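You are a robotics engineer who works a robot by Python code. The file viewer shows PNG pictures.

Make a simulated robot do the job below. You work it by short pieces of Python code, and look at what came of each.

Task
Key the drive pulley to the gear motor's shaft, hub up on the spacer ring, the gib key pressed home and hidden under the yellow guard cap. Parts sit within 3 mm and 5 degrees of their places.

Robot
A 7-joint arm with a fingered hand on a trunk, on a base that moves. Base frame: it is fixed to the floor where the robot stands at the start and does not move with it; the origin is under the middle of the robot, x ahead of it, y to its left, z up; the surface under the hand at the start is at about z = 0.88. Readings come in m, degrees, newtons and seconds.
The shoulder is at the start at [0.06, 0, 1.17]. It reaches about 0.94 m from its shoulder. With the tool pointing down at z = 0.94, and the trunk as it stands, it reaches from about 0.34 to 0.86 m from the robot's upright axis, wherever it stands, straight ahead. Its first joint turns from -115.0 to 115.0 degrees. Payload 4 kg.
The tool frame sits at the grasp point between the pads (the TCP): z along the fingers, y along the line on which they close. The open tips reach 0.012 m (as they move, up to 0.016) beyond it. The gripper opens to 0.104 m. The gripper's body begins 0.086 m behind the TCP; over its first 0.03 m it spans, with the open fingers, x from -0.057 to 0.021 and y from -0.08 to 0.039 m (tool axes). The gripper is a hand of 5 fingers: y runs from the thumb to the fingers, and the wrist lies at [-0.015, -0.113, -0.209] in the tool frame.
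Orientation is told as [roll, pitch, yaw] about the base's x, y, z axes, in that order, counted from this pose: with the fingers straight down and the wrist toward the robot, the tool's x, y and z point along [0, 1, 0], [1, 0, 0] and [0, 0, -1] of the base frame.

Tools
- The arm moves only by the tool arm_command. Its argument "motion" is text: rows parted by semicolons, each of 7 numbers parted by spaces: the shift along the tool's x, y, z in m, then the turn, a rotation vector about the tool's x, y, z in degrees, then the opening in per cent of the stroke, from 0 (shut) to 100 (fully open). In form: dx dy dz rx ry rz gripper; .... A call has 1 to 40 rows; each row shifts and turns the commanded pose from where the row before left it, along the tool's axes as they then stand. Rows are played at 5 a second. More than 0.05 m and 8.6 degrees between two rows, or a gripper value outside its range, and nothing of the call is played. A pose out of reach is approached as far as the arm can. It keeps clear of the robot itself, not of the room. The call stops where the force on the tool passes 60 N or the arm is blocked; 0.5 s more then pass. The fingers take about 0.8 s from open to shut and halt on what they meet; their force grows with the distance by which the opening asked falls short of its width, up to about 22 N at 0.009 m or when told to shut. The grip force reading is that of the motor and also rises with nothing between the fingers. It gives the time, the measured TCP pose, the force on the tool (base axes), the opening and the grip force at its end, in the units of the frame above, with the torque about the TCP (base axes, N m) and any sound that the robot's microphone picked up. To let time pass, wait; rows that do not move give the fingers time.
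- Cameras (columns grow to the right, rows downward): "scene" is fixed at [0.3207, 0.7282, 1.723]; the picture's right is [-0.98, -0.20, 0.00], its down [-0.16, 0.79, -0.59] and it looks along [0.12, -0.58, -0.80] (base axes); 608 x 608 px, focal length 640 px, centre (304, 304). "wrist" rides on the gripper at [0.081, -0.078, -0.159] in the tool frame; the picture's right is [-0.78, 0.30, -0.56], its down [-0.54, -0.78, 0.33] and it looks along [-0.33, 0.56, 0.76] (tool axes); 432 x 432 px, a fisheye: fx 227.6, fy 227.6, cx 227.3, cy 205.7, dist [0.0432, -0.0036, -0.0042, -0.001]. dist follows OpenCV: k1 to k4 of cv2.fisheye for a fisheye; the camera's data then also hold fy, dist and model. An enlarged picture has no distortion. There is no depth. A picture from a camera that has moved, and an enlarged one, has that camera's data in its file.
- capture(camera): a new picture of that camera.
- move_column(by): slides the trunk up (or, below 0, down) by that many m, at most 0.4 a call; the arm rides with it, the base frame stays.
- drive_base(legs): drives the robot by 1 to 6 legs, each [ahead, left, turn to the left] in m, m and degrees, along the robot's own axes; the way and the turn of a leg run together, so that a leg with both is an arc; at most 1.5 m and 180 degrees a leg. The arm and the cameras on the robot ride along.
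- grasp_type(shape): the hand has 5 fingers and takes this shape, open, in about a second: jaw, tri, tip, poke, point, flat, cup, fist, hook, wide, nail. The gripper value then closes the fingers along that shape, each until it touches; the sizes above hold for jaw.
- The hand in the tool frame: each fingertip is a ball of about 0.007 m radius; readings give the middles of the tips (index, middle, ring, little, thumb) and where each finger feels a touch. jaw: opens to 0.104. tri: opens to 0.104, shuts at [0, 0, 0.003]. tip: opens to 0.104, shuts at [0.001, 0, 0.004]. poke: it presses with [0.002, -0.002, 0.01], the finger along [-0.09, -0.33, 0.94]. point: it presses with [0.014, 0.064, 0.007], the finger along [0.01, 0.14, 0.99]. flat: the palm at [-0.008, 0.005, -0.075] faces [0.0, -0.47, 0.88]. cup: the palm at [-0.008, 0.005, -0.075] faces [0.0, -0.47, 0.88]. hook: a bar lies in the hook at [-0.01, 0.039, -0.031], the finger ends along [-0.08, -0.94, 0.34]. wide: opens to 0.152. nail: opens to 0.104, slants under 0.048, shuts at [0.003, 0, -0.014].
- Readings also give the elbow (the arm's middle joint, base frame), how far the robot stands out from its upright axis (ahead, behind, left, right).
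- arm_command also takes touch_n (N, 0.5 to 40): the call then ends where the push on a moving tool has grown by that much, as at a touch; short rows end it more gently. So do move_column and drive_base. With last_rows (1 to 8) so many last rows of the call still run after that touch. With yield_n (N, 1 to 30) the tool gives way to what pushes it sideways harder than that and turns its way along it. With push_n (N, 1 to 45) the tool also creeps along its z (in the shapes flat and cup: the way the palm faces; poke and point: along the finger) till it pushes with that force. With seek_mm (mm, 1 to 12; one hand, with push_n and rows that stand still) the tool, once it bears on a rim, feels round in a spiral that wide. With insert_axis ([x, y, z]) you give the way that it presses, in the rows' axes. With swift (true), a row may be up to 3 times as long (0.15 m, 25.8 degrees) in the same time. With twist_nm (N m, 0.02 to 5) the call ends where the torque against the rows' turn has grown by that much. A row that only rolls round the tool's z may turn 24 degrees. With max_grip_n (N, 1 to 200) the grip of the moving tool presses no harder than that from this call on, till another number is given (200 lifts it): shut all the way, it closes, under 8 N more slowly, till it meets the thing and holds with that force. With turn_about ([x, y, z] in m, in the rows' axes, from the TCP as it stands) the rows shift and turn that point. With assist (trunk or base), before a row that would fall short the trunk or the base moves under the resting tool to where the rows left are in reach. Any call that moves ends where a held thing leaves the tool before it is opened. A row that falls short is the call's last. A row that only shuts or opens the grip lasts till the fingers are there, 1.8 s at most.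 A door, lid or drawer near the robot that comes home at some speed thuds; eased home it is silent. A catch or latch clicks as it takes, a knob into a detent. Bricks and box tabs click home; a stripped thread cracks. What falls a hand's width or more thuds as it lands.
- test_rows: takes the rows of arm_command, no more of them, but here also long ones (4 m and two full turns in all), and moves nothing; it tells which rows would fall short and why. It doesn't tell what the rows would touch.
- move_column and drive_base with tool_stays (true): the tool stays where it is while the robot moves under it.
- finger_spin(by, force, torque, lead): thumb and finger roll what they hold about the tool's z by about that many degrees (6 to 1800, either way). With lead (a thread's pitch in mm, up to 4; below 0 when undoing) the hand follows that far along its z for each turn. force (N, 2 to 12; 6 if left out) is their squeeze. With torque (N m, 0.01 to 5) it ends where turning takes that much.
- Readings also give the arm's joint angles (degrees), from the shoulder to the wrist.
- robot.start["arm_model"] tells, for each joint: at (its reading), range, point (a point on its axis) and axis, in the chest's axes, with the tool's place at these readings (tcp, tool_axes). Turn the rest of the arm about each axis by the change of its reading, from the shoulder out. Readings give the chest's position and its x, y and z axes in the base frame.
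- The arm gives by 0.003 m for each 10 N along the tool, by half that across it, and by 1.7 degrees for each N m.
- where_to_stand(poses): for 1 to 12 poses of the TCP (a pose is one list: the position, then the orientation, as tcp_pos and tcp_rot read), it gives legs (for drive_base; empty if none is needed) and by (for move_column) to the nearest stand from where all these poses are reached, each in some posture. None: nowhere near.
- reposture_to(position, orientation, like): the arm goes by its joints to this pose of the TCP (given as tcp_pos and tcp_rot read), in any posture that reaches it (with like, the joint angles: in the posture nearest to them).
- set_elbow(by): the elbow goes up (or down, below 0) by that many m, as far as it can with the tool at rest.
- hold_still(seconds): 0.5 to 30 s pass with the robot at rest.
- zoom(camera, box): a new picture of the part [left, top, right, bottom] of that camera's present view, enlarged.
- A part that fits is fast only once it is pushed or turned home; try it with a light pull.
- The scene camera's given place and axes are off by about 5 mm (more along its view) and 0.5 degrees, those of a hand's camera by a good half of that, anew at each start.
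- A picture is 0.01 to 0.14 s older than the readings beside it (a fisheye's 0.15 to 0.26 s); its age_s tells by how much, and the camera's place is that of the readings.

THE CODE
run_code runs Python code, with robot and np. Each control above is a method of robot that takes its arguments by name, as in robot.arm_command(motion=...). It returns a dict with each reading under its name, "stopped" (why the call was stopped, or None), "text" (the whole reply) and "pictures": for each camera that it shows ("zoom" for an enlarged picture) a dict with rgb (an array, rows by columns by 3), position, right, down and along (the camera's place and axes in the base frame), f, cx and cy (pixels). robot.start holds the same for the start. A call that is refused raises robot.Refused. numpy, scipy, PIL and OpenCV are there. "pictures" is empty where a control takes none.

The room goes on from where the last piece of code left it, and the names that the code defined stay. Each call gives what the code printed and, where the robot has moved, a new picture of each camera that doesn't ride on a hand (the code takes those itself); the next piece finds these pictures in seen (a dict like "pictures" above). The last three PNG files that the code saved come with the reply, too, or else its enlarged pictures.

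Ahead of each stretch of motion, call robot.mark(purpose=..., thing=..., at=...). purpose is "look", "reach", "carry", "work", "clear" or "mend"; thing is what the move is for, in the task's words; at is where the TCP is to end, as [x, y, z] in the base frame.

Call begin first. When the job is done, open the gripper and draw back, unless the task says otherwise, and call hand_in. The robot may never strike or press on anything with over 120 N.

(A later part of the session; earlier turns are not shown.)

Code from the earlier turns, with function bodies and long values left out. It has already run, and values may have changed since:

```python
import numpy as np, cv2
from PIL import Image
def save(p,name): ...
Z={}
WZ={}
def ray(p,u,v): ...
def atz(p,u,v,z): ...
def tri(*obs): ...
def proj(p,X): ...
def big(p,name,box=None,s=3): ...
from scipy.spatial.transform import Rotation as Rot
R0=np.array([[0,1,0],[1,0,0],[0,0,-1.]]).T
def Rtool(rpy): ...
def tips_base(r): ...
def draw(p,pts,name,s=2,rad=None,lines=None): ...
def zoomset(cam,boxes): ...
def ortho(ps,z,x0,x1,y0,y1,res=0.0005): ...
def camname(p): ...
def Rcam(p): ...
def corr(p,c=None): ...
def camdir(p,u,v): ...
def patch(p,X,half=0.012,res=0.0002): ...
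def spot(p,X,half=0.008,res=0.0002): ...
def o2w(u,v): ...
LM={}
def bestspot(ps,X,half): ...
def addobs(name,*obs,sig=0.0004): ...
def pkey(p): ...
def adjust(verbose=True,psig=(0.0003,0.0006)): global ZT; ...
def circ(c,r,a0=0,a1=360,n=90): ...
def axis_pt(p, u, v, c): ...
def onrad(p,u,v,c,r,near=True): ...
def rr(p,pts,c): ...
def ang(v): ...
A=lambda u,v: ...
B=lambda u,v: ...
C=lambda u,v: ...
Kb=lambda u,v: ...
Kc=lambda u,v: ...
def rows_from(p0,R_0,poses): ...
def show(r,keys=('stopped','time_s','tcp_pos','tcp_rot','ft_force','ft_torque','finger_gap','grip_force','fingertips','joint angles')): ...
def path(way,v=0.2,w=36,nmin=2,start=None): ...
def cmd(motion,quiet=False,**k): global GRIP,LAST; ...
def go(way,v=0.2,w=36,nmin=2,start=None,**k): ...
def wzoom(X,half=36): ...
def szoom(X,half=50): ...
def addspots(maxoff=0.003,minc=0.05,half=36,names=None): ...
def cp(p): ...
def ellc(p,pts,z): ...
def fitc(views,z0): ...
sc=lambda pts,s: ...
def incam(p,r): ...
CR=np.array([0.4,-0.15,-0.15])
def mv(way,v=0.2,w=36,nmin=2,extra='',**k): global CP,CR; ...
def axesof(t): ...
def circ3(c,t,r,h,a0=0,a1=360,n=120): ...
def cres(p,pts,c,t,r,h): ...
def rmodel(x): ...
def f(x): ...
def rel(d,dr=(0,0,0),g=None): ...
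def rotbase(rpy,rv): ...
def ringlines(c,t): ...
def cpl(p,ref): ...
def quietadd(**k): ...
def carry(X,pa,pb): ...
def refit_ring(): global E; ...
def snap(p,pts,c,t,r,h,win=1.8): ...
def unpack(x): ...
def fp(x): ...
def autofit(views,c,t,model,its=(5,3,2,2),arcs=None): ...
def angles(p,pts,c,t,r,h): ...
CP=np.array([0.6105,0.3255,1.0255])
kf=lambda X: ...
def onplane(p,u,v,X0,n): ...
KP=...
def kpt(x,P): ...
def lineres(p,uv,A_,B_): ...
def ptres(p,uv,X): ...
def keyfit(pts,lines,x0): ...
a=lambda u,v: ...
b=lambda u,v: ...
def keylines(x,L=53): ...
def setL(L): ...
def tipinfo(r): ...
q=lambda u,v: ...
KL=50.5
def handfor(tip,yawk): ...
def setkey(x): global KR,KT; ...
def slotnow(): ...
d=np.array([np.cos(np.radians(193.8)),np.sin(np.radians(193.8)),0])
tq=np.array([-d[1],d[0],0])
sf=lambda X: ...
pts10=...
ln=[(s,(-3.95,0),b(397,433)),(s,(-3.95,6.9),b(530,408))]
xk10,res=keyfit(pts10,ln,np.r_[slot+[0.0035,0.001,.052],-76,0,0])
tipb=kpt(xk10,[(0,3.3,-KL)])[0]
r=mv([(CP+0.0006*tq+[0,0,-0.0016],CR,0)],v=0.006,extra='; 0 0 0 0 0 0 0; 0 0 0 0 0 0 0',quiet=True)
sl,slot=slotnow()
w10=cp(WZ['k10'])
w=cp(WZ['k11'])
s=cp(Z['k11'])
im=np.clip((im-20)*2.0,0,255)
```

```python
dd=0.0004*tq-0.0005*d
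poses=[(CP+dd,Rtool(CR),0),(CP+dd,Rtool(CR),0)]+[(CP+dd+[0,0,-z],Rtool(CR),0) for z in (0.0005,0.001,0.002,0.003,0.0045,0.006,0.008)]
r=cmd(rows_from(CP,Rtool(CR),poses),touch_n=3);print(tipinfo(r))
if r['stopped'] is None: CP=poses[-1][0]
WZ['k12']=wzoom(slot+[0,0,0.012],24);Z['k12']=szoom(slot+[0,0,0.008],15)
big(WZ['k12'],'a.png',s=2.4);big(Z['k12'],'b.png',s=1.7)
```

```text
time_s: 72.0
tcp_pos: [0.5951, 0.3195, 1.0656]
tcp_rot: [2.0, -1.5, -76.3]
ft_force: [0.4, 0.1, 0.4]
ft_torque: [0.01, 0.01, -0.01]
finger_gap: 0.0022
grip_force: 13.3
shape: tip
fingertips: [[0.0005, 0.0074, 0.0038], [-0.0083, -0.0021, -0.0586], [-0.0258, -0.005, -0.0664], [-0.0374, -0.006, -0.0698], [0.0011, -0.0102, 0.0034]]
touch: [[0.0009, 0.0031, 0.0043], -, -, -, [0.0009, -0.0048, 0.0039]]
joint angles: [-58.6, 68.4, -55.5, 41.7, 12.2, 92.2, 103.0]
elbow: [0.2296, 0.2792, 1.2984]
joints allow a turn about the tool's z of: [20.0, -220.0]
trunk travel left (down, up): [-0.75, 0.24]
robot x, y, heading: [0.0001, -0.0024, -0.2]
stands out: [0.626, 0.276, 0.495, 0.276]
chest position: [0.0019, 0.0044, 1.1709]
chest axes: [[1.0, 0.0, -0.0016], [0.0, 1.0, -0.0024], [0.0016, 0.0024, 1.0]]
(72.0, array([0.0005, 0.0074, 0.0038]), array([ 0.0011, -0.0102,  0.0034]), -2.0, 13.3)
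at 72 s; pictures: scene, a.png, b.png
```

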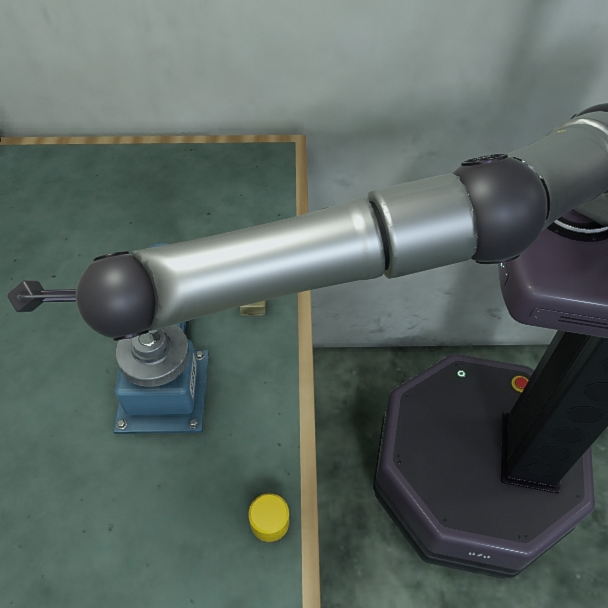

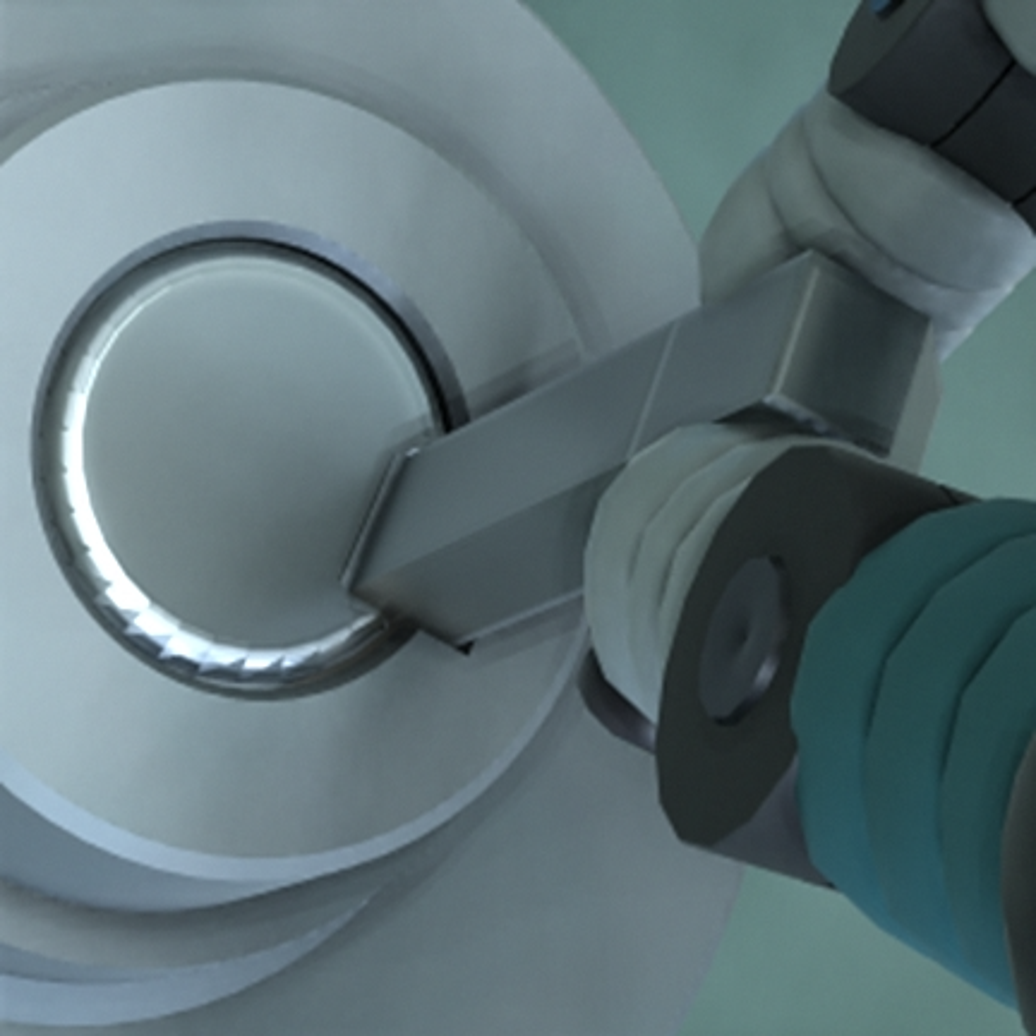

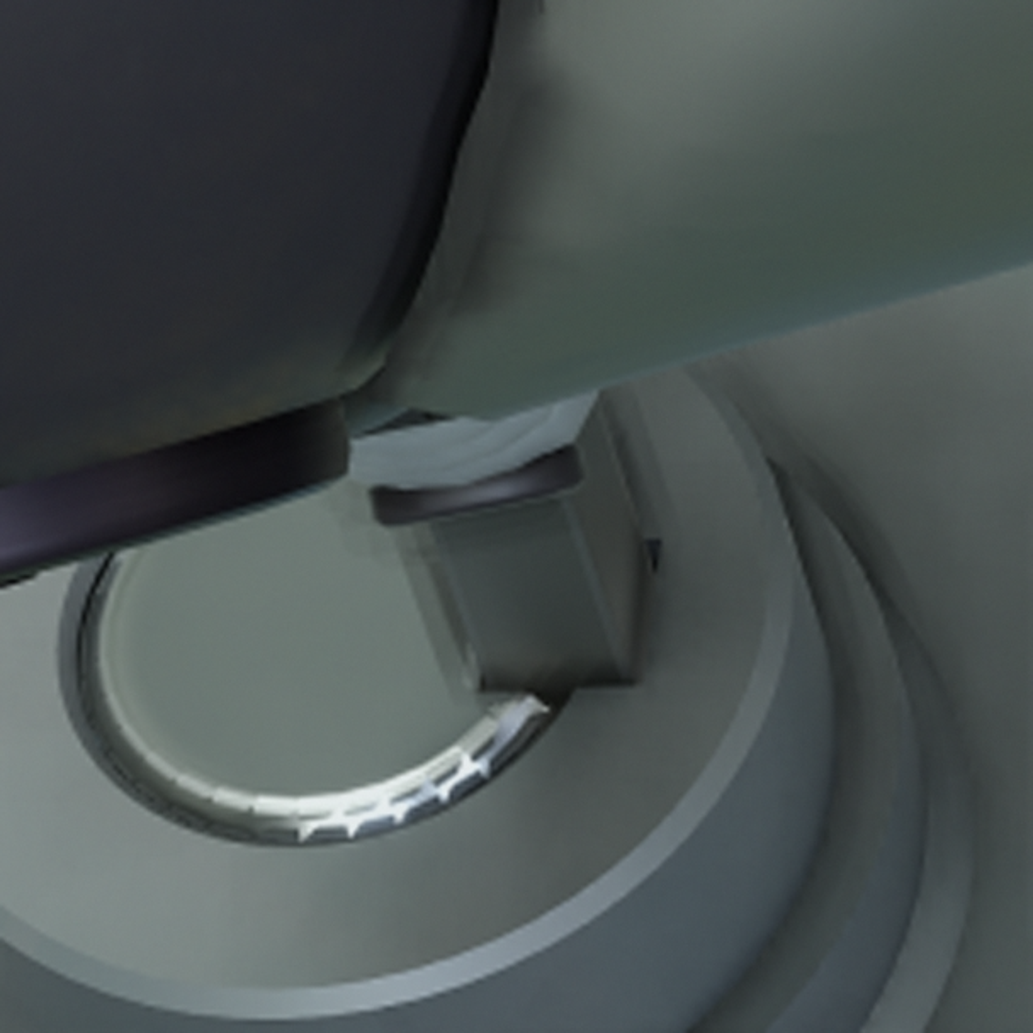

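```python
robot.mark(purpose='work',thing='gib key',at=[0.596,0.32,1.037])
z0=r['tcp_pos'][2]
r=mv([rel([0,0,-0.029])],v=0.014,touch_n=7);print(tipinfo(r))
WZ['k13']=wzoom(slot+[0,0,0.008],24);Z['k13']=szoom(slot+[0,0,0.008],25)
print(quietadd(maxoff=0.005))
big(WZ['k13'],'a.png',s=2.4);big(Z['k13'],'b.png',s=1.2);print(CP)
```

```text
time_s: 74.0
tcp_pos: [0.5963, 0.3186, 1.0565]
tcp_rot: [1.9, -1.5, -76.3]
ft_force: [-0.1, 1.0, 1.1]
ft_torque: [0.02, 0.0, 0.0]
finger_gap: 0.0022
grip_force: 14.4
shape: tip
fingertips: [[0.0005, 0.0074, 0.0038], [-0.0083, -0.0021, -0.0586], [-0.0258, -0.005, -0.0664], [-0.0374, -0.006, -0.0698], [0.0, -0.0096, 0.0029]]
touch: [[0.0009, 0.0028, 0.004], -, -, -, [-0.0004, -0.0044, 0.0035]]
joint angles: [-58.8, 68.9, -55.1, 42.4, 12.3, 91.2, 103.5]
elbow: [0.2323, 0.2791, 1.2953]
joints allow a turn about the tool's z of: [20.0, -220.0]
trunk travel left (down, up): [-0.75, 0.24]
robot x, y, heading: [0.0001, -0.0024, -0.2]
stands out: [0.626, 0.276, 0.495, 0.276]
chest position: [0.0018, 0.0044, 1.1707]
chest axes: [[1.0, 0.0, -0.0015], [0.0, 1.0, -0.0024], [0.0015, 0.0024, 1.0]]
stopped in row 8: the force on the tool changed by as much as was asked; the commanded pose now lies on the row's line, as far along as the tool got
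STOPPED stopped in row 8: the force on the tool changed by as much as was asked; the commanded pose now lies on the row's line, as far along as the tool got
(74.0, array([0.0005, 0.0074, 0.0038]), array([ 0.    , -0.0096,  0.0029]), 1.7, 14.4)
8
[0.5957 0.3192 1.0659]
at 74 s; pictures: scene, a.png, b.png
```

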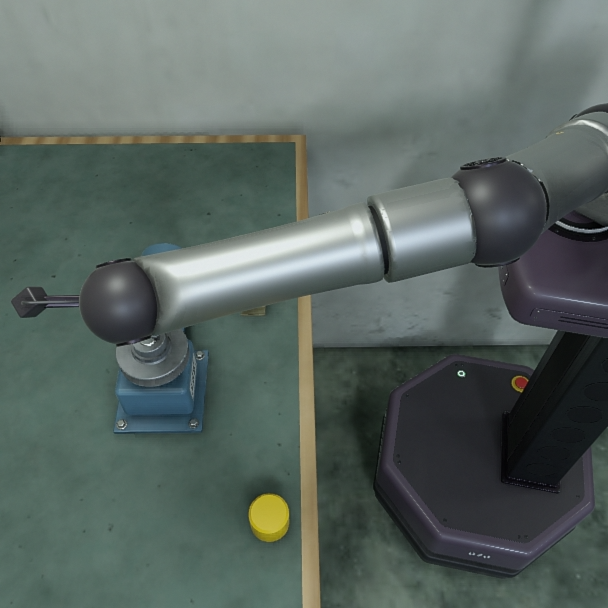

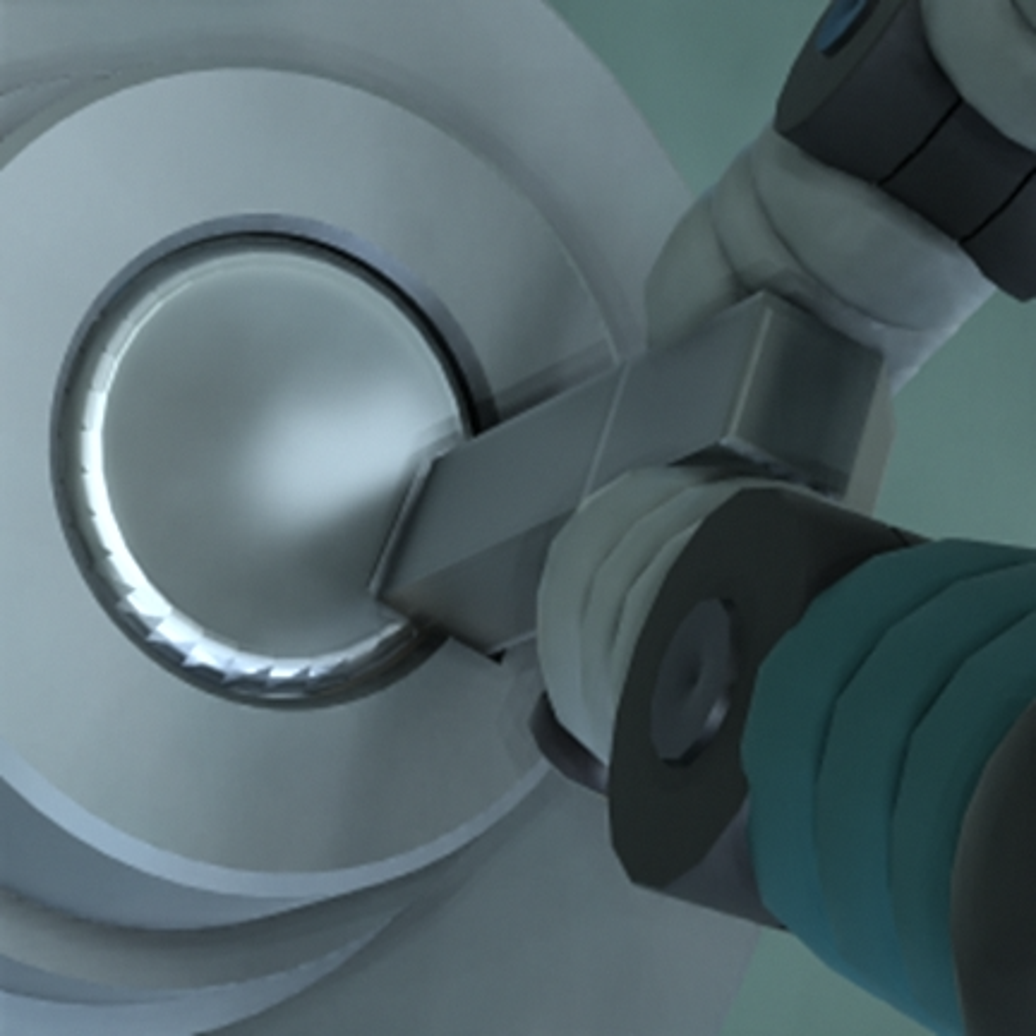

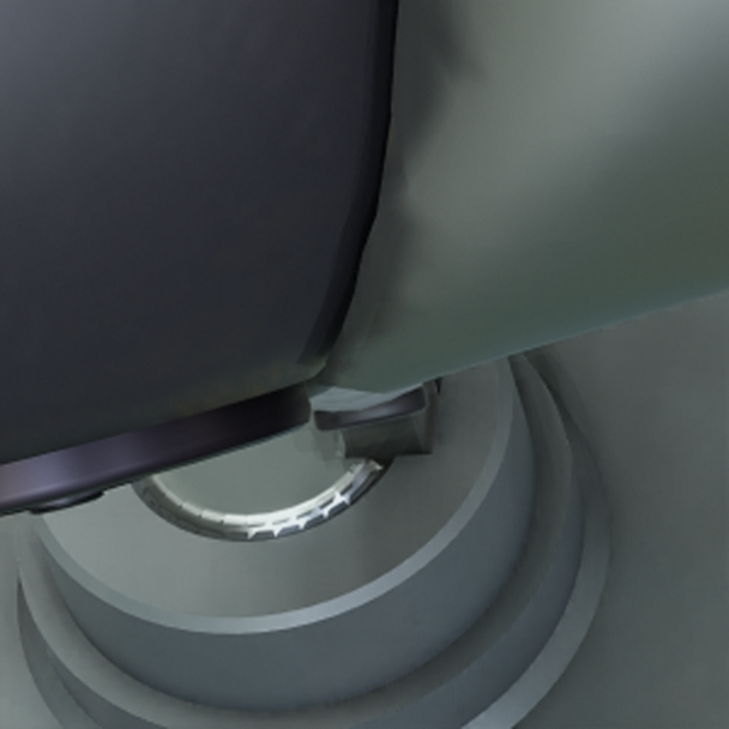

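```python
addobs('kw1',(WZ['k13'],*a(377,597)),sig=.0003);addobs('nh1',(WZ['k13'],*a(502,663)),sig=.0002)
e,al,names=adjust(psig=(0.001,0.002),verbose=False);sl,slot=slotnow();w=cp(WZ['k13'])
for k in ('t1','t2','b2','b3'): print('carried',k,sf(carry(kpt(xk10,KP[k])[0],cp(WZ['k10']),w)))
print(sf(onplane(w,*a(762,290),slot-0.0037*d,d)),sf(onplane(w,*a(721,443),slot-0.0037*d,d)))
CP[2]=1.0568
r=mv([rel([0,0,-0.010])],v=0.006,touch_n=13);print(tipinfo(r))
WZ['k14']=wzoom(slot+[0,0,0.008],24);big(WZ['k14'],'a.png',s=2.4)
```

```text
carried t1 [-4.17  4.99 32.85]
carried t2 [-4.18 -2.91 32.88]
carried b2 [ -3.67  -3.11 -17.62]
carried b3 [  2.93  -3.12 -17.55]
[-3.7   5.17 32.54] [-3.7  -3.36 33.89]
time_s: 76.4
tcp_pos: [0.596, 0.3188, 1.0542]
tcp_rot: [2.3, -1.6, -76.3]
ft_force: [-1.9, 0.1, 13.2]
ft_torque: [0.03, 0.0, 0.02]
finger_gap: 0.0024
grip_force: 14.1
shape: tip
fingertips: [[0.0005, 0.0074, 0.0038], [-0.0083, -0.0021, -0.0586], [-0.0258, -0.005, -0.0664], [-0.0374, -0.006, -0.0698], [0.0, -0.0096, 0.0029]]
touch: [[0.0013, 0.0026, 0.0036], -, -, -, [-0.0001, -0.0052, 0.0028]]
joint angles: [-58.7, 69.3, -55.0, 42.2, 12.2, 90.8, 103.9]
elbow: [0.2312, 0.2804, 1.2945]
joints allow a turn about the tool's z of: [20.0, -220.0]
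trunk travel left (down, up): [-0.75, 0.24]
robot x, y, heading: [0.0001, -0.0024, -0.2]
stands out: [0.625, 0.276, 0.495, 0.276]
chest position: [0.0002, 0.0021, 1.1706]
chest axes: [[1.0, 0.0001, -0.0003], [-0.0001, 1.0, -0.0018], [0.0003, 0.0018, 1.0]]
(76.4, array([0.0005, 0.0074, 0.0038]), array([ 0.    , -0.0096,  0.0029]), 1.7, 14.1)
at 76 s; pictures: scene, a.png
```

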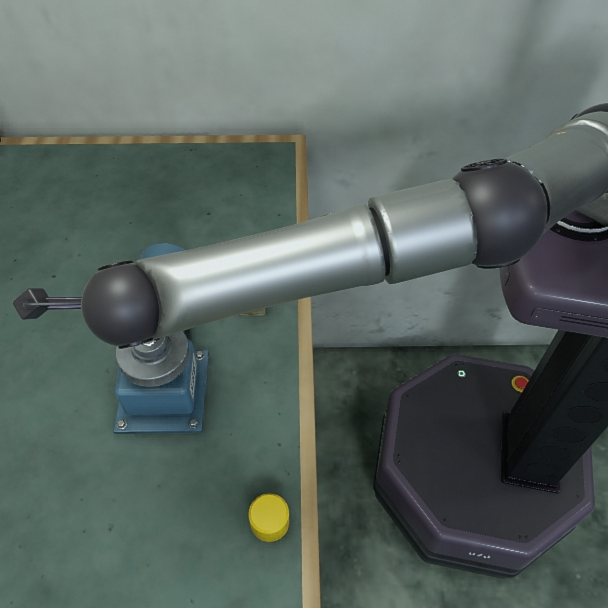

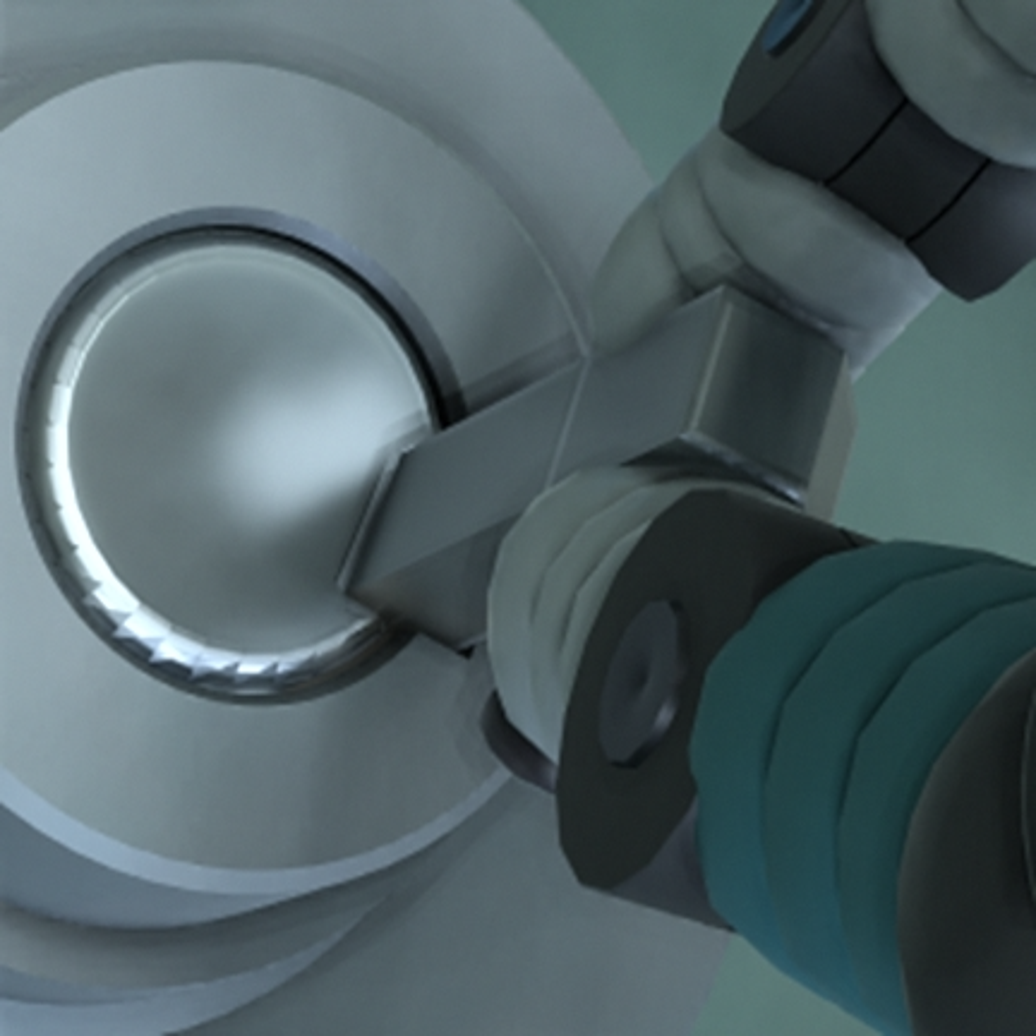

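```python
fdir=np.array([-0.09,-0.33,0.94]);fdir/=np.linalg.norm(fdir);PT=np.array([0.002,-0.002,0.010])
def pokeR(yaw):
    R=Rtool([0,0,yaw]);v=R@fdir;ax=np.cross(v,[0,0,-1.]);an=np.arcsin(np.linalg.norm(ax))
    R=Rot.from_rotvec(ax/np.linalg.norm(ax)*an).as_matrix()@R
    return R,Rot.from_matrix(R@R0.T).as_euler('xyz',degrees=True)
Rp,rp=pokeR(22);ktop=slot+[0,0,0.0325]-0.0003*d;print(rp,ktop)
hp=ktop+[0,0,0.022]-Rp@PT
print(robot.test_rows(motion=rows_from(CP,Rtool(CR),[(CP+[0,0,0.04],Rtool(CR),30),(hp+[0,0,0.01],Rtool((CR+rp)/2),30),(hp,Rp,30),(hp-[0,0,0.05],Rp,30)]))['text'])
robot.mark(purpose='clear',thing='gib key',at=[0.596,0.319,1.085])
r=cmd('0 0 -0.004 0 0 0 0; 0 0 -0.003 0 0 0 0; 0 0 0 0 0 0 25',quiet=True);print(r['ft_force'],r['finger_gap'],r['tcp_pos']);CP=CP-0.007*Rtool(CR)[:,2]
robot.mark(purpose='reach',thing='gib key',at=list(map(float,ktop-Rp@PT)))
r=mv([(CP+[0,0,0.03],CR,28),(hp+[0,0,0.012],(CR+rp)/2,30),(hp,rp,30)],v=0.08,w=38,quiet=True);print(r['tcp_pos'],r['tcp_rot'],r['joint angles'])
LAST=robot.grasp_type(shape='poke');GRIP=100;print(LAST['text'])
WZ['q1']=wzoom(ktop+[0,0,0.005],40);Z['q1']=szoom(ktop+[0,0,0.005],35)
print(quietadd(maxoff=0.005))
big(WZ['q1'],'a.png',s=2.4);big(Z['q1'],'b.png',s=1.7)
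```

```text
[  5.4691 -19.2628  21.0712] [0.5982 0.3216 1.0586]
every row is in reach
fingertips at the last pose, as now bent (base frame): [[0.606, 0.322, 1.038], [0.584, 0.297, 1.094], [0.586, 0.28, 1.098], [0.588, 0.268, 1.1], [0.591, 0.316, 1.034]]
[0.2, -0.5, 0.3] 0.0269 [0.5959, 0.3193, 1.0533]
[0.598, 0.3195, 1.0909] [5.2, -19.4, 20.7] [-44.2, 31.2, -18.1, 99.8, -22.2, -7.0, 37.3]
time_s: 84.0
tcp_pos: [0.5985, 0.3192, 1.0908]
tcp_rot: [5.2, -19.4, 20.6]
ft_force: [0.0, -0.6, 0.2]
ft_torque: [0.02, -0.02, -0.01]
finger_gap: 0.0001
grip_force: 0.1
shape: poke
fingertips: [[0.0008, 0.0076, 0.0053], [-0.0092, -0.0028, -0.0414], [-0.0246, -0.0074, -0.0508], [-0.0376, -0.0083, -0.0561], [0.0112, 0.0005, -0.0387]]
joint angles: [-44.0, 31.3, -17.9, 99.7, -22.3, -6.9, 37.4]
elbow: [0.1887, 0.1238, 1.4692]
trunk travel left (down, up): [-0.75, 0.24]
robot x, y, heading: [0.0001, -0.0024, -0.2]
stands out: [0.64, 0.276, 0.336, 0.276]
chest position: [0.0016, 0.0012, 1.1692]
chest axes: [[1.0, 0.0, -0.0013], [0.0, 1.0, -0.0015], [0.0013, 0.0015, 1.0]]
7
at 84 s; pictures: scene, a.png, b.png
```

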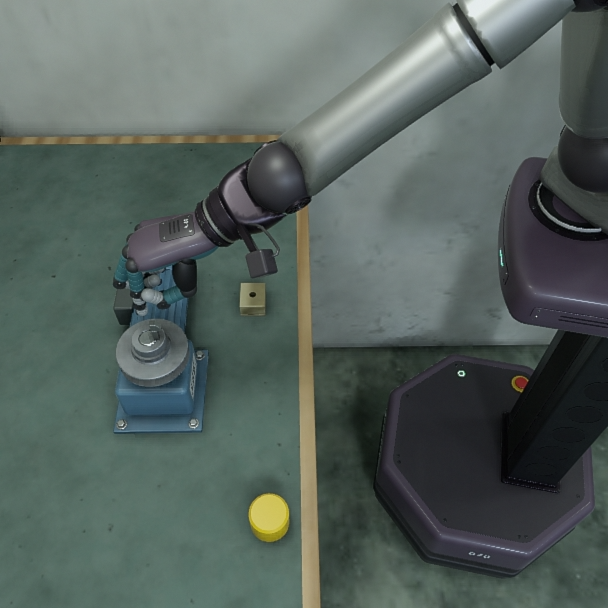

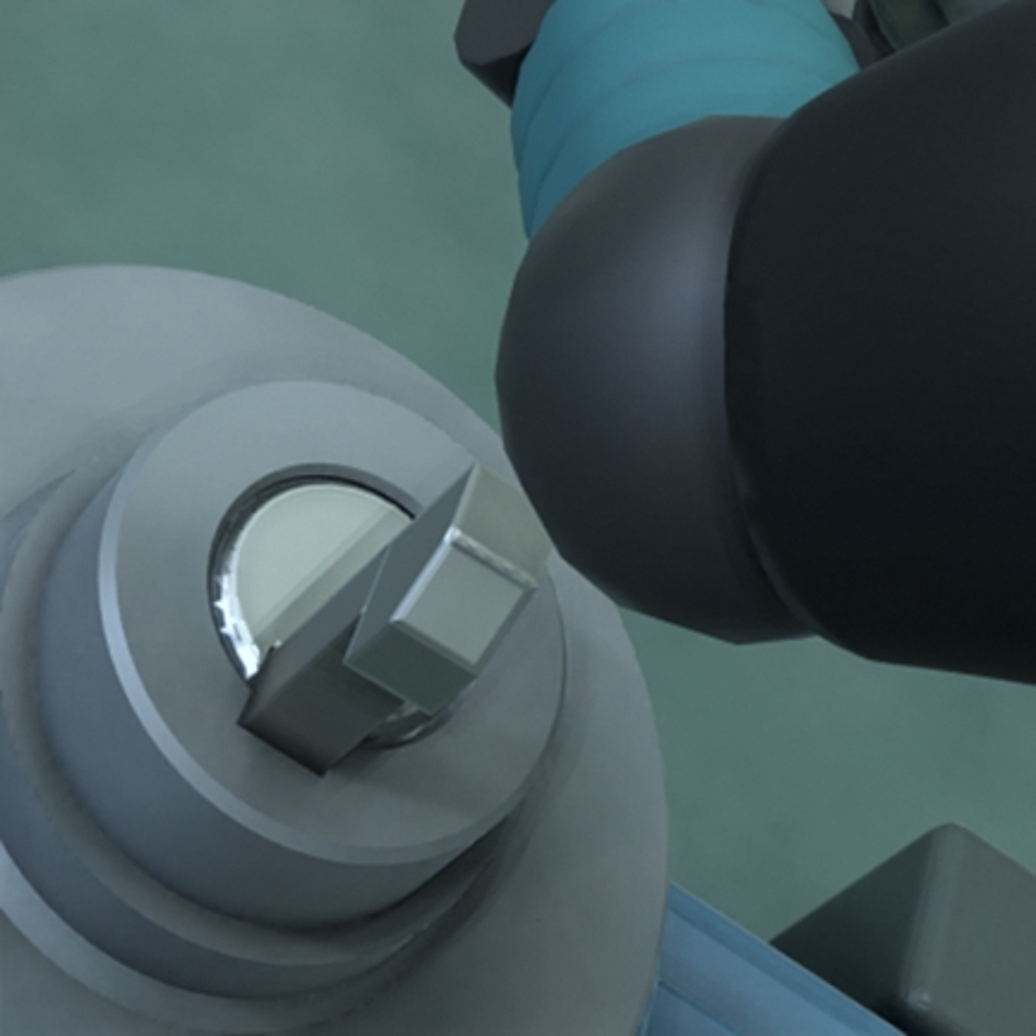

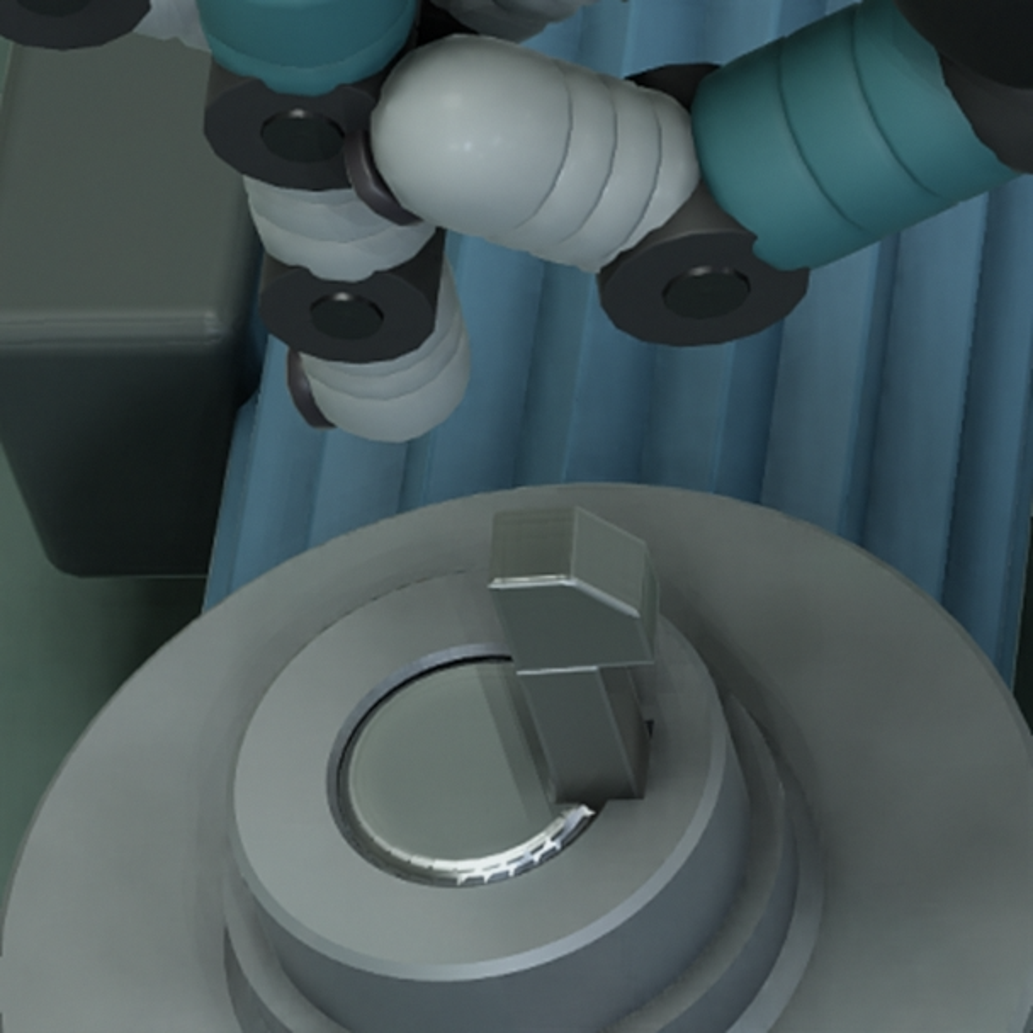

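```python
addobs('nh1',(WZ['q1'],*a(237,722)),sig=.0002)
e,al,names=adjust(psig=(0.001,0.002),verbose=False);sl,slot=slotnow();w=cp(WZ['q1']);s=cp(Z['q1'])
ptsq=[(w,'t2',a(451,529)),(w,'t1',a(539,583)),(w,'t3',a(392,622)),(w,'t4',a(476,674)),(s,'t2',b(489,588)),(s,'t3',b(572,584)),(s,'t1',b(496,511)),(s,'t4',b(577,506)),(s,'l2',b(517,674))]
print([ (k,sf(tri((w,*a(*u)),(s,*b(*v)))[0])) for k,u,v in [('t2',(476,464),(489,588)),('t3',(451,529),(572,584)),('t4',(539,583),(577,506)),('n2',(392,622),(639,618))]])
ptsq=[(w,'t2',a(476,464)),(w,'t3',a(451,529)),(w,'t4',a(539,583)),(w,'n2',a(392,622)),(w,'n1',a(476,674)),(w,'m2',a(343,662)),(s,'t2',b(489,588)),(s,'t3',b(572,584)),(s,'t1',b(496,511)),(s,'t4',b(577,506)),(s,'l2',b(517,674)),(s,'m2',b(654,662))]
xq,res=keyfit(ptsq,[],np.r_[slot+[0.0035,0.001,.033],-76,0,0]);print(xq,np.abs(res).max())
ktop=kpt(xq,[(0,3.45,0)])[0];print('top',ktop,sf(ktop),'tip',sf(kpt(xq,[(0,3.3,-KL)])[0]))
Tq=tips_base(LAST);print('ball by readings',Tq[0],sf(Tq[0]))
# by the located camera
w3=cp(WZ['k2']);off=Rtool([-0.4,-0.1,12.6]).T@Rcam(w3)
Rt=Rcam(w)@off.T
for nm,ww,tp,rot in [('k2',cp(WZ['k2']),[0.5216,0.1396,0.94],[-0.4,-0.1,12.6]),('k3',cp(WZ['k3']),[0.5216,0.1394,0.9334],[0.1,-0.1,12.1]),('k7',cp(WZ['k7']),[0.5977,0.3192,1.0839],[3.1,-0.9,-82.7]),('p4',cp(WZ['p4']),[0.612,0.3252,1.0817],[0.1,0,34.4]),('q1',w,LAST['tcp_pos'],LAST['tcp_rot'])]:
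    print(nm,Rtool(rot).T@(ww['position']-tp))
o_,d_=ray(s,*b(392,370));P=o_+d_*((Tq[0]-o_)@d_);print('on scene ray',P,sf(P))
draw(s,Tq[[0,4]],'b.png',s=1.7,rad=0.007,lines=keylines(xq,KL))
```

```text
[('t2', array([-3.75, -3.22, 32.33])), ('t3', array([ 3.39, -3.36, 33.03])), ('t4', array([ 3.15,  4.54, 33.19])), ('n2', array([ 7.98, -2.79, 26.54]))]
[  0.6016   0.3219   1.0586 -74.4395   0.4036   0.0258] 0.3364841133141616
top [0.5983 0.321  1.0586] [-0.27  0.67 32.54] tip [ -0.44   0.31 -17.96]
ball by readings [0.6064 0.3235 1.0884] [-8.75  0.11 62.36]
k2 [ 0.0789 -0.0746 -0.1533]
k3 [ 0.0782 -0.0746 -0.1539]
k7 [ 0.078  -0.0746 -0.1543]
p4 [ 0.0783 -0.074  -0.1545]
q1 [ 0.0782 -0.0756 -0.1527]
on scene ray [0.6041 0.3238 1.0872] [-6.59 -0.72 61.15]
at 84 s; pictures: b.png
```

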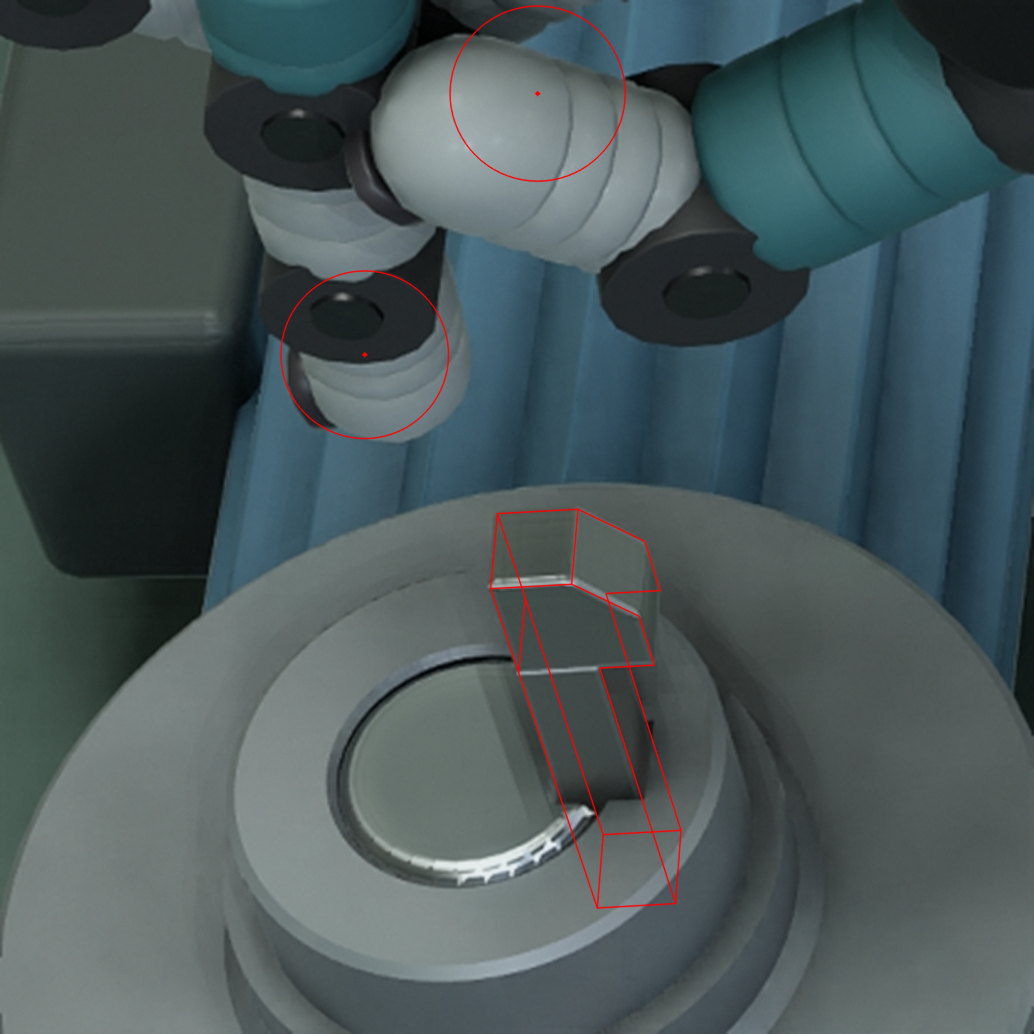

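```python
GRIP=0.
r=mv([(CP+0.0064*d+0.001*tq+[0,0,-0.012],CR,0),(CP+0.0064*d+0.001*tq+[0,0,-0.0205],CR,0)],v=0.022,touch_n=3,max_grip_n=200)
WZ['q2']=wzoom(ktop+[0,0,0.0],30);Z['q2']=szoom(ktop+[0,0,0.0],30)
big(WZ['q2'],'a.png',s=2.0);big(Z['q2'],'b.png',s=1.7);print(sf(tips_base(r)[0]))
```

```text
time_s: 86.2
tcp_pos: [0.5927, 0.3156, 1.068]
tcp_rot: [5.2, -19.4, 20.6]
ft_force: [-0.5, 0.2, -0.4]
ft_torque: [0.0, -0.01, 0.02]
finger_gap: 0.0001
grip_force: 0.1
shape: poke
fingertips: [[0.0029, -0.0003, 0.0033], [-0.0086, -0.0038, -0.0475], [-0.0249, -0.0076, -0.0555], [-0.0373, -0.0088, -0.0617], [0.0061, -0.0034, -0.0407]]
joint angles: [-46.5, 33.3, -21.0, 101.9, -19.9, -10.7, 36.8]
elbow: [0.1893, 0.1375, 1.4619]
joints allow a turn about the tool's z of: [180.0, -20.0]
trunk travel left (down, up): [-0.75, 0.24]
robot x, y, heading: [0.0001, -0.0024, -0.2]
stands out: [0.63, 0.276, 0.334, 0.276]
chest position: [0.0016, 0.0013, 1.1692]
chest axes: [[1.0, 0.0, -0.0013], [0.0, 1.0, -0.0016], [0.0013, 0.0016, 1.0]]
[ 6.09  1.3  38.99]
at 86 s; pictures: scene, a.png, b.png
```

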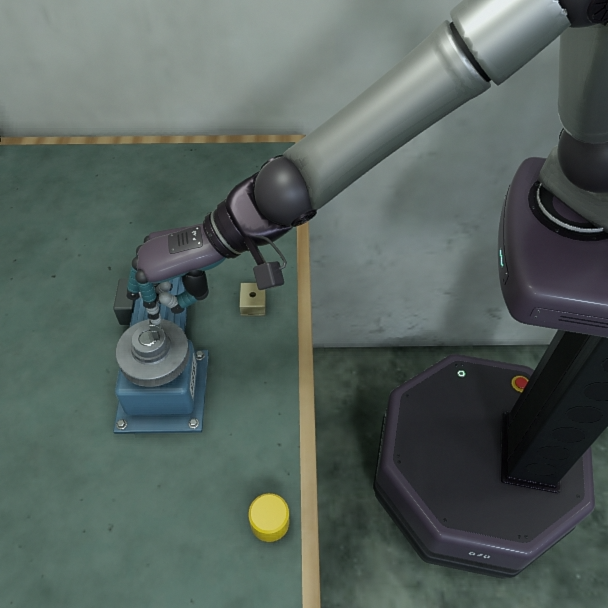

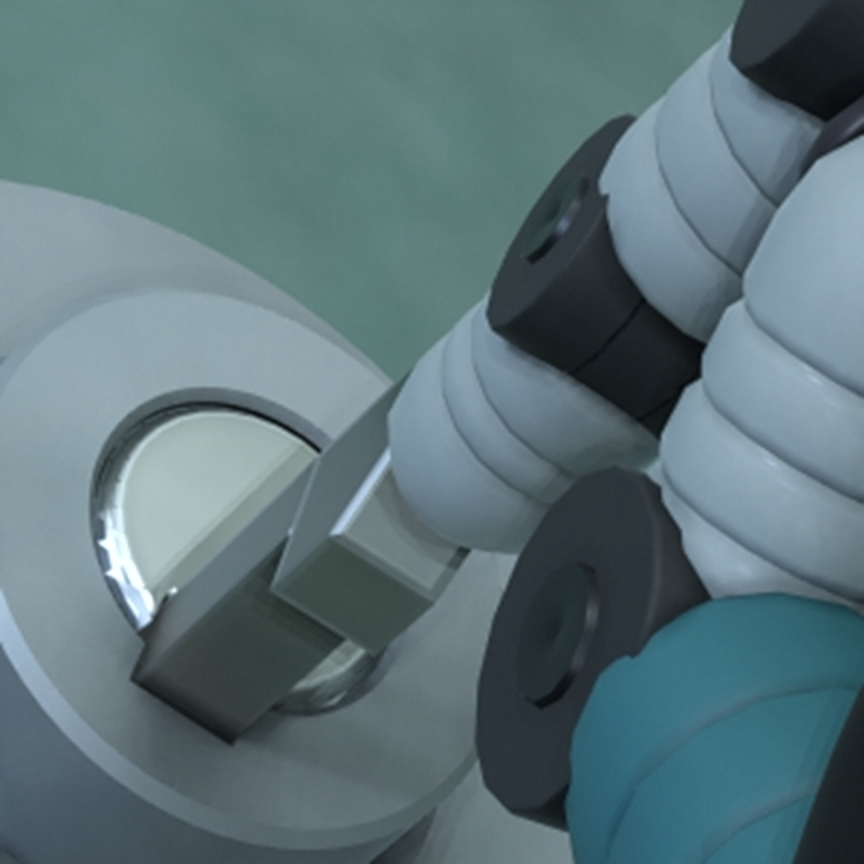

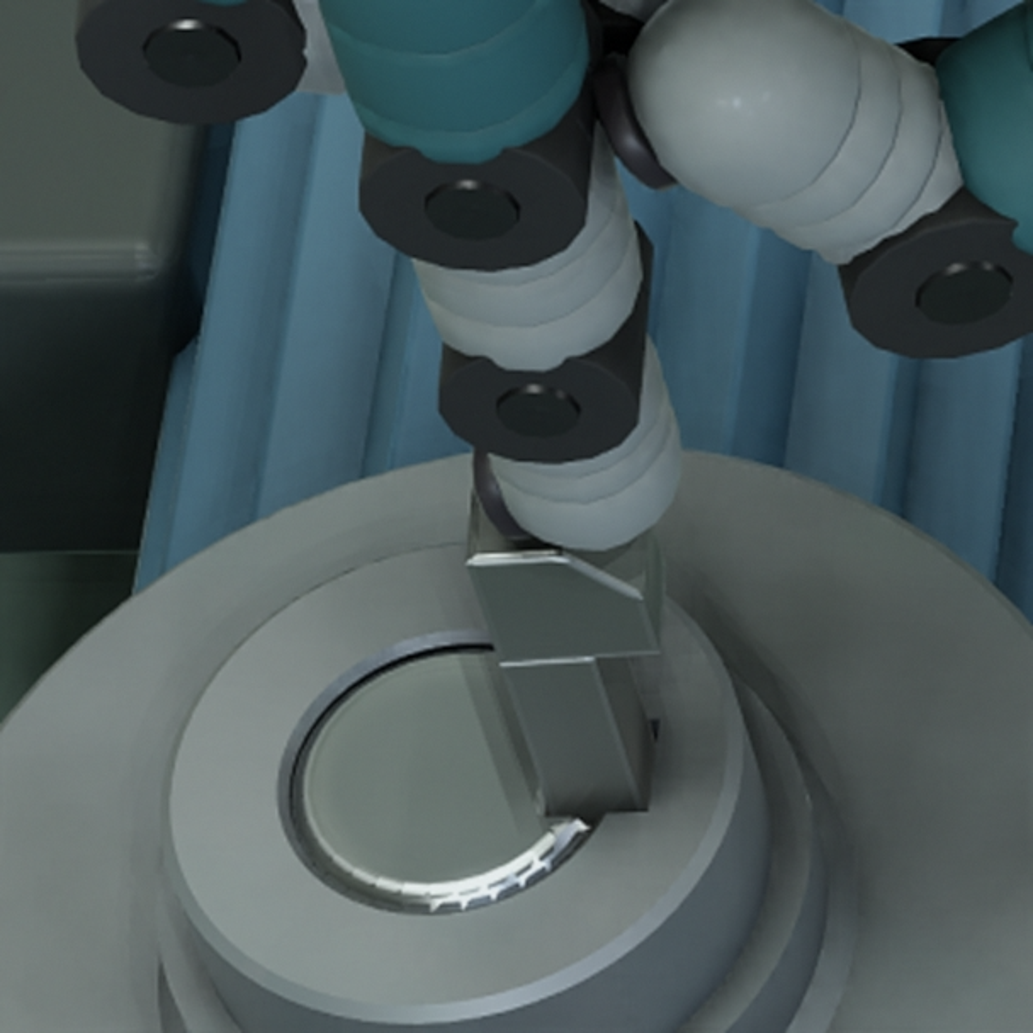

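```python
print(quietadd(maxoff=0.005));addobs('nh1',(WZ['q2'],131/2,680/2),sig=.0002)
e,al,names=adjust(psig=(0.001,0.002),verbose=False);sl,slot=slotnow();w=cp(WZ['q2']);s=cp(Z['q2'])
P,er=tri((w,484/2,455/2),(s,*b(594,463)));print(sf(P),er,'key top',sf(ktop))
draw(w,P,'a.png',s=2,rad=0.0066,lines=keylines(xq,KL));draw(s,P,'b.png',s=1.7,rad=0.0066)
```

```text
4
[ 6.44  0.77 38.66] [0.41, 0.41] key top [-0.33  0.62 32.63]
at 86 s; pictures: a.png, b.png
```

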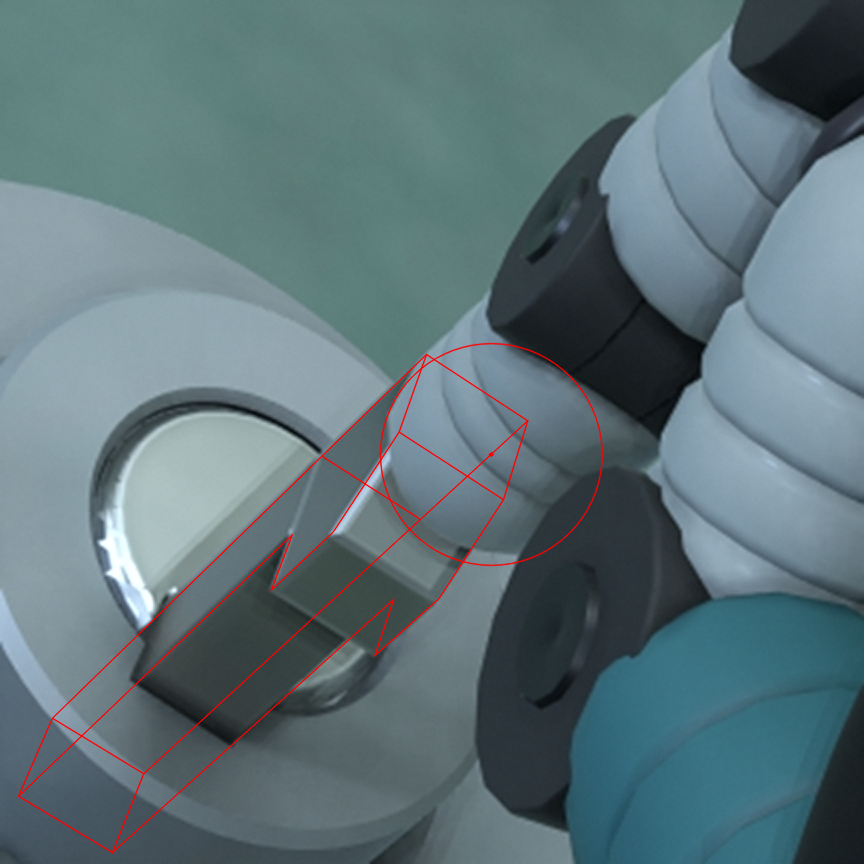

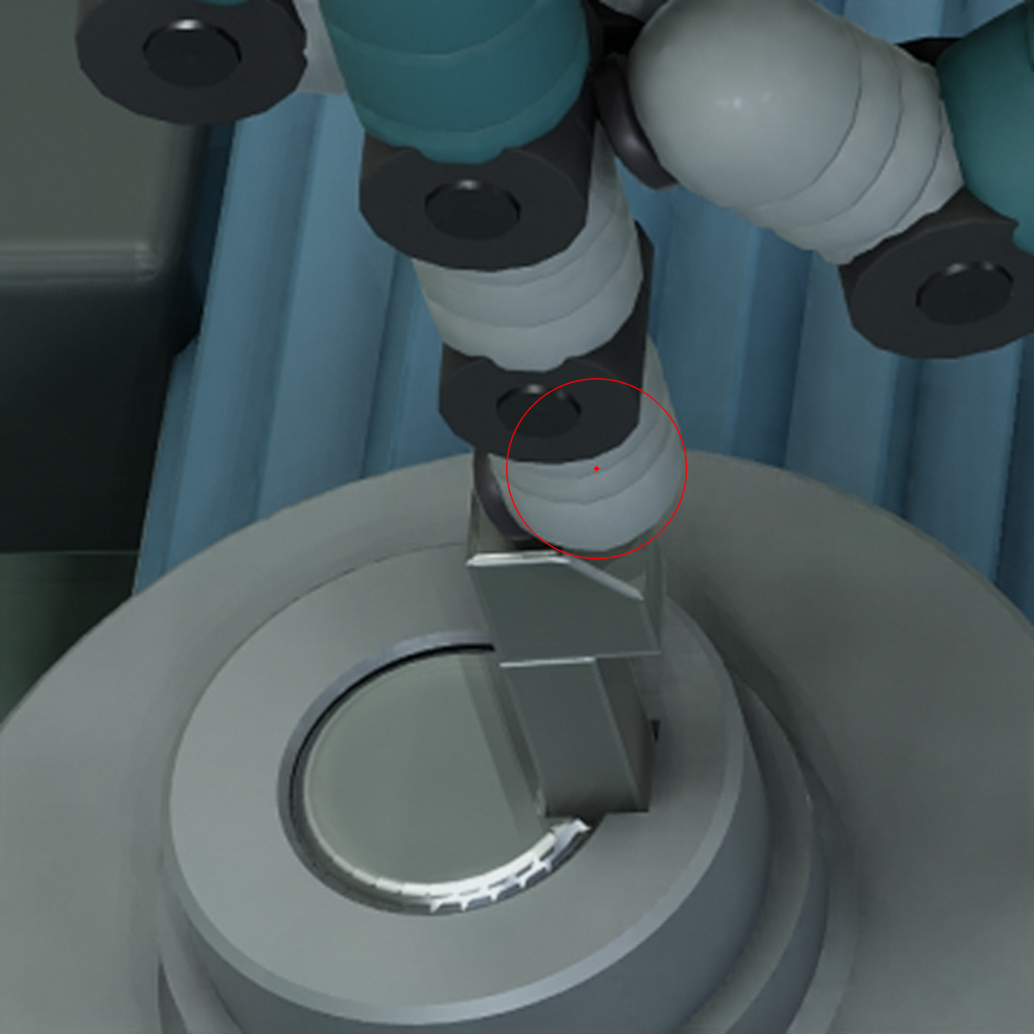

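```python
robot.mark(purpose='work',thing='gib key',at=[0.599,0.317,1.05])
c0=CP.copy()
r=mv([(c0-0.002*d+[0,0,0.003],CR,0),(c0-0.0062*d+[0,0,0.0035],CR,0),(c0-0.0063*d+[0,0,-0.004],CR,0)],v=0.012,extra='; 0 0 0 0 0 0 0; 0 0 0 0 0 0 0',touch_n=22)
WZ['q3']=wzoom(ktop+[0,0,0.0],30);Z['q3']=szoom(ktop+[0,0,0.0],30)
big(WZ['q3'],'a.png',s=2.0);big(Z['q3'],'b.png',s=1.7);print(sf(tips_base(r)[0]))
```

```text
time_s: 88.6
tcp_pos: [0.5978, 0.3197, 1.0669]
tcp_rot: [5.4, -19.5, 20.6]
ft_force: [-0.4, 0.0, 3.5]
mean force: [-0.24, 0.44, 3.28]
ft_torque: [0.02, 0.01, 0.02]
finger_gap: 0.0001
grip_force: 0.1
shape: poke
fingertips: [[0.0019, 0.0003, 0.0031], [-0.0086, -0.0038, -0.0475], [-0.0249, -0.0076, -0.0555], [-0.0373, -0.0088, -0.0617], [0.0061, -0.0034, -0.0407]]
touch: [[0.0006, -0.0009, 0.0076], -, -, -, -]
joint angles: [-45.5, 34.3, -20.1, 100.5, -20.2, -10.5, 36.9]
elbow: [0.1989, 0.1414, 1.4605]
joints allow a turn about the tool's z of: [180.0, -20.0]
trunk travel left (down, up): [-0.75, 0.24]
robot x, y, heading: [0.0001, -0.0024, -0.2]
stands out: [0.637, 0.276, 0.336, 0.276]
chest position: [0.0013, 0.0011, 1.1692]
chest axes: [[1.0, 0.0, -0.001], [0.0, 1.0, -0.0015], [0.001, 0.0015, 1.0]]
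[-0.54 -0.58 38.3 ]
at 89 s; pictures: scene, a.png, b.png
```

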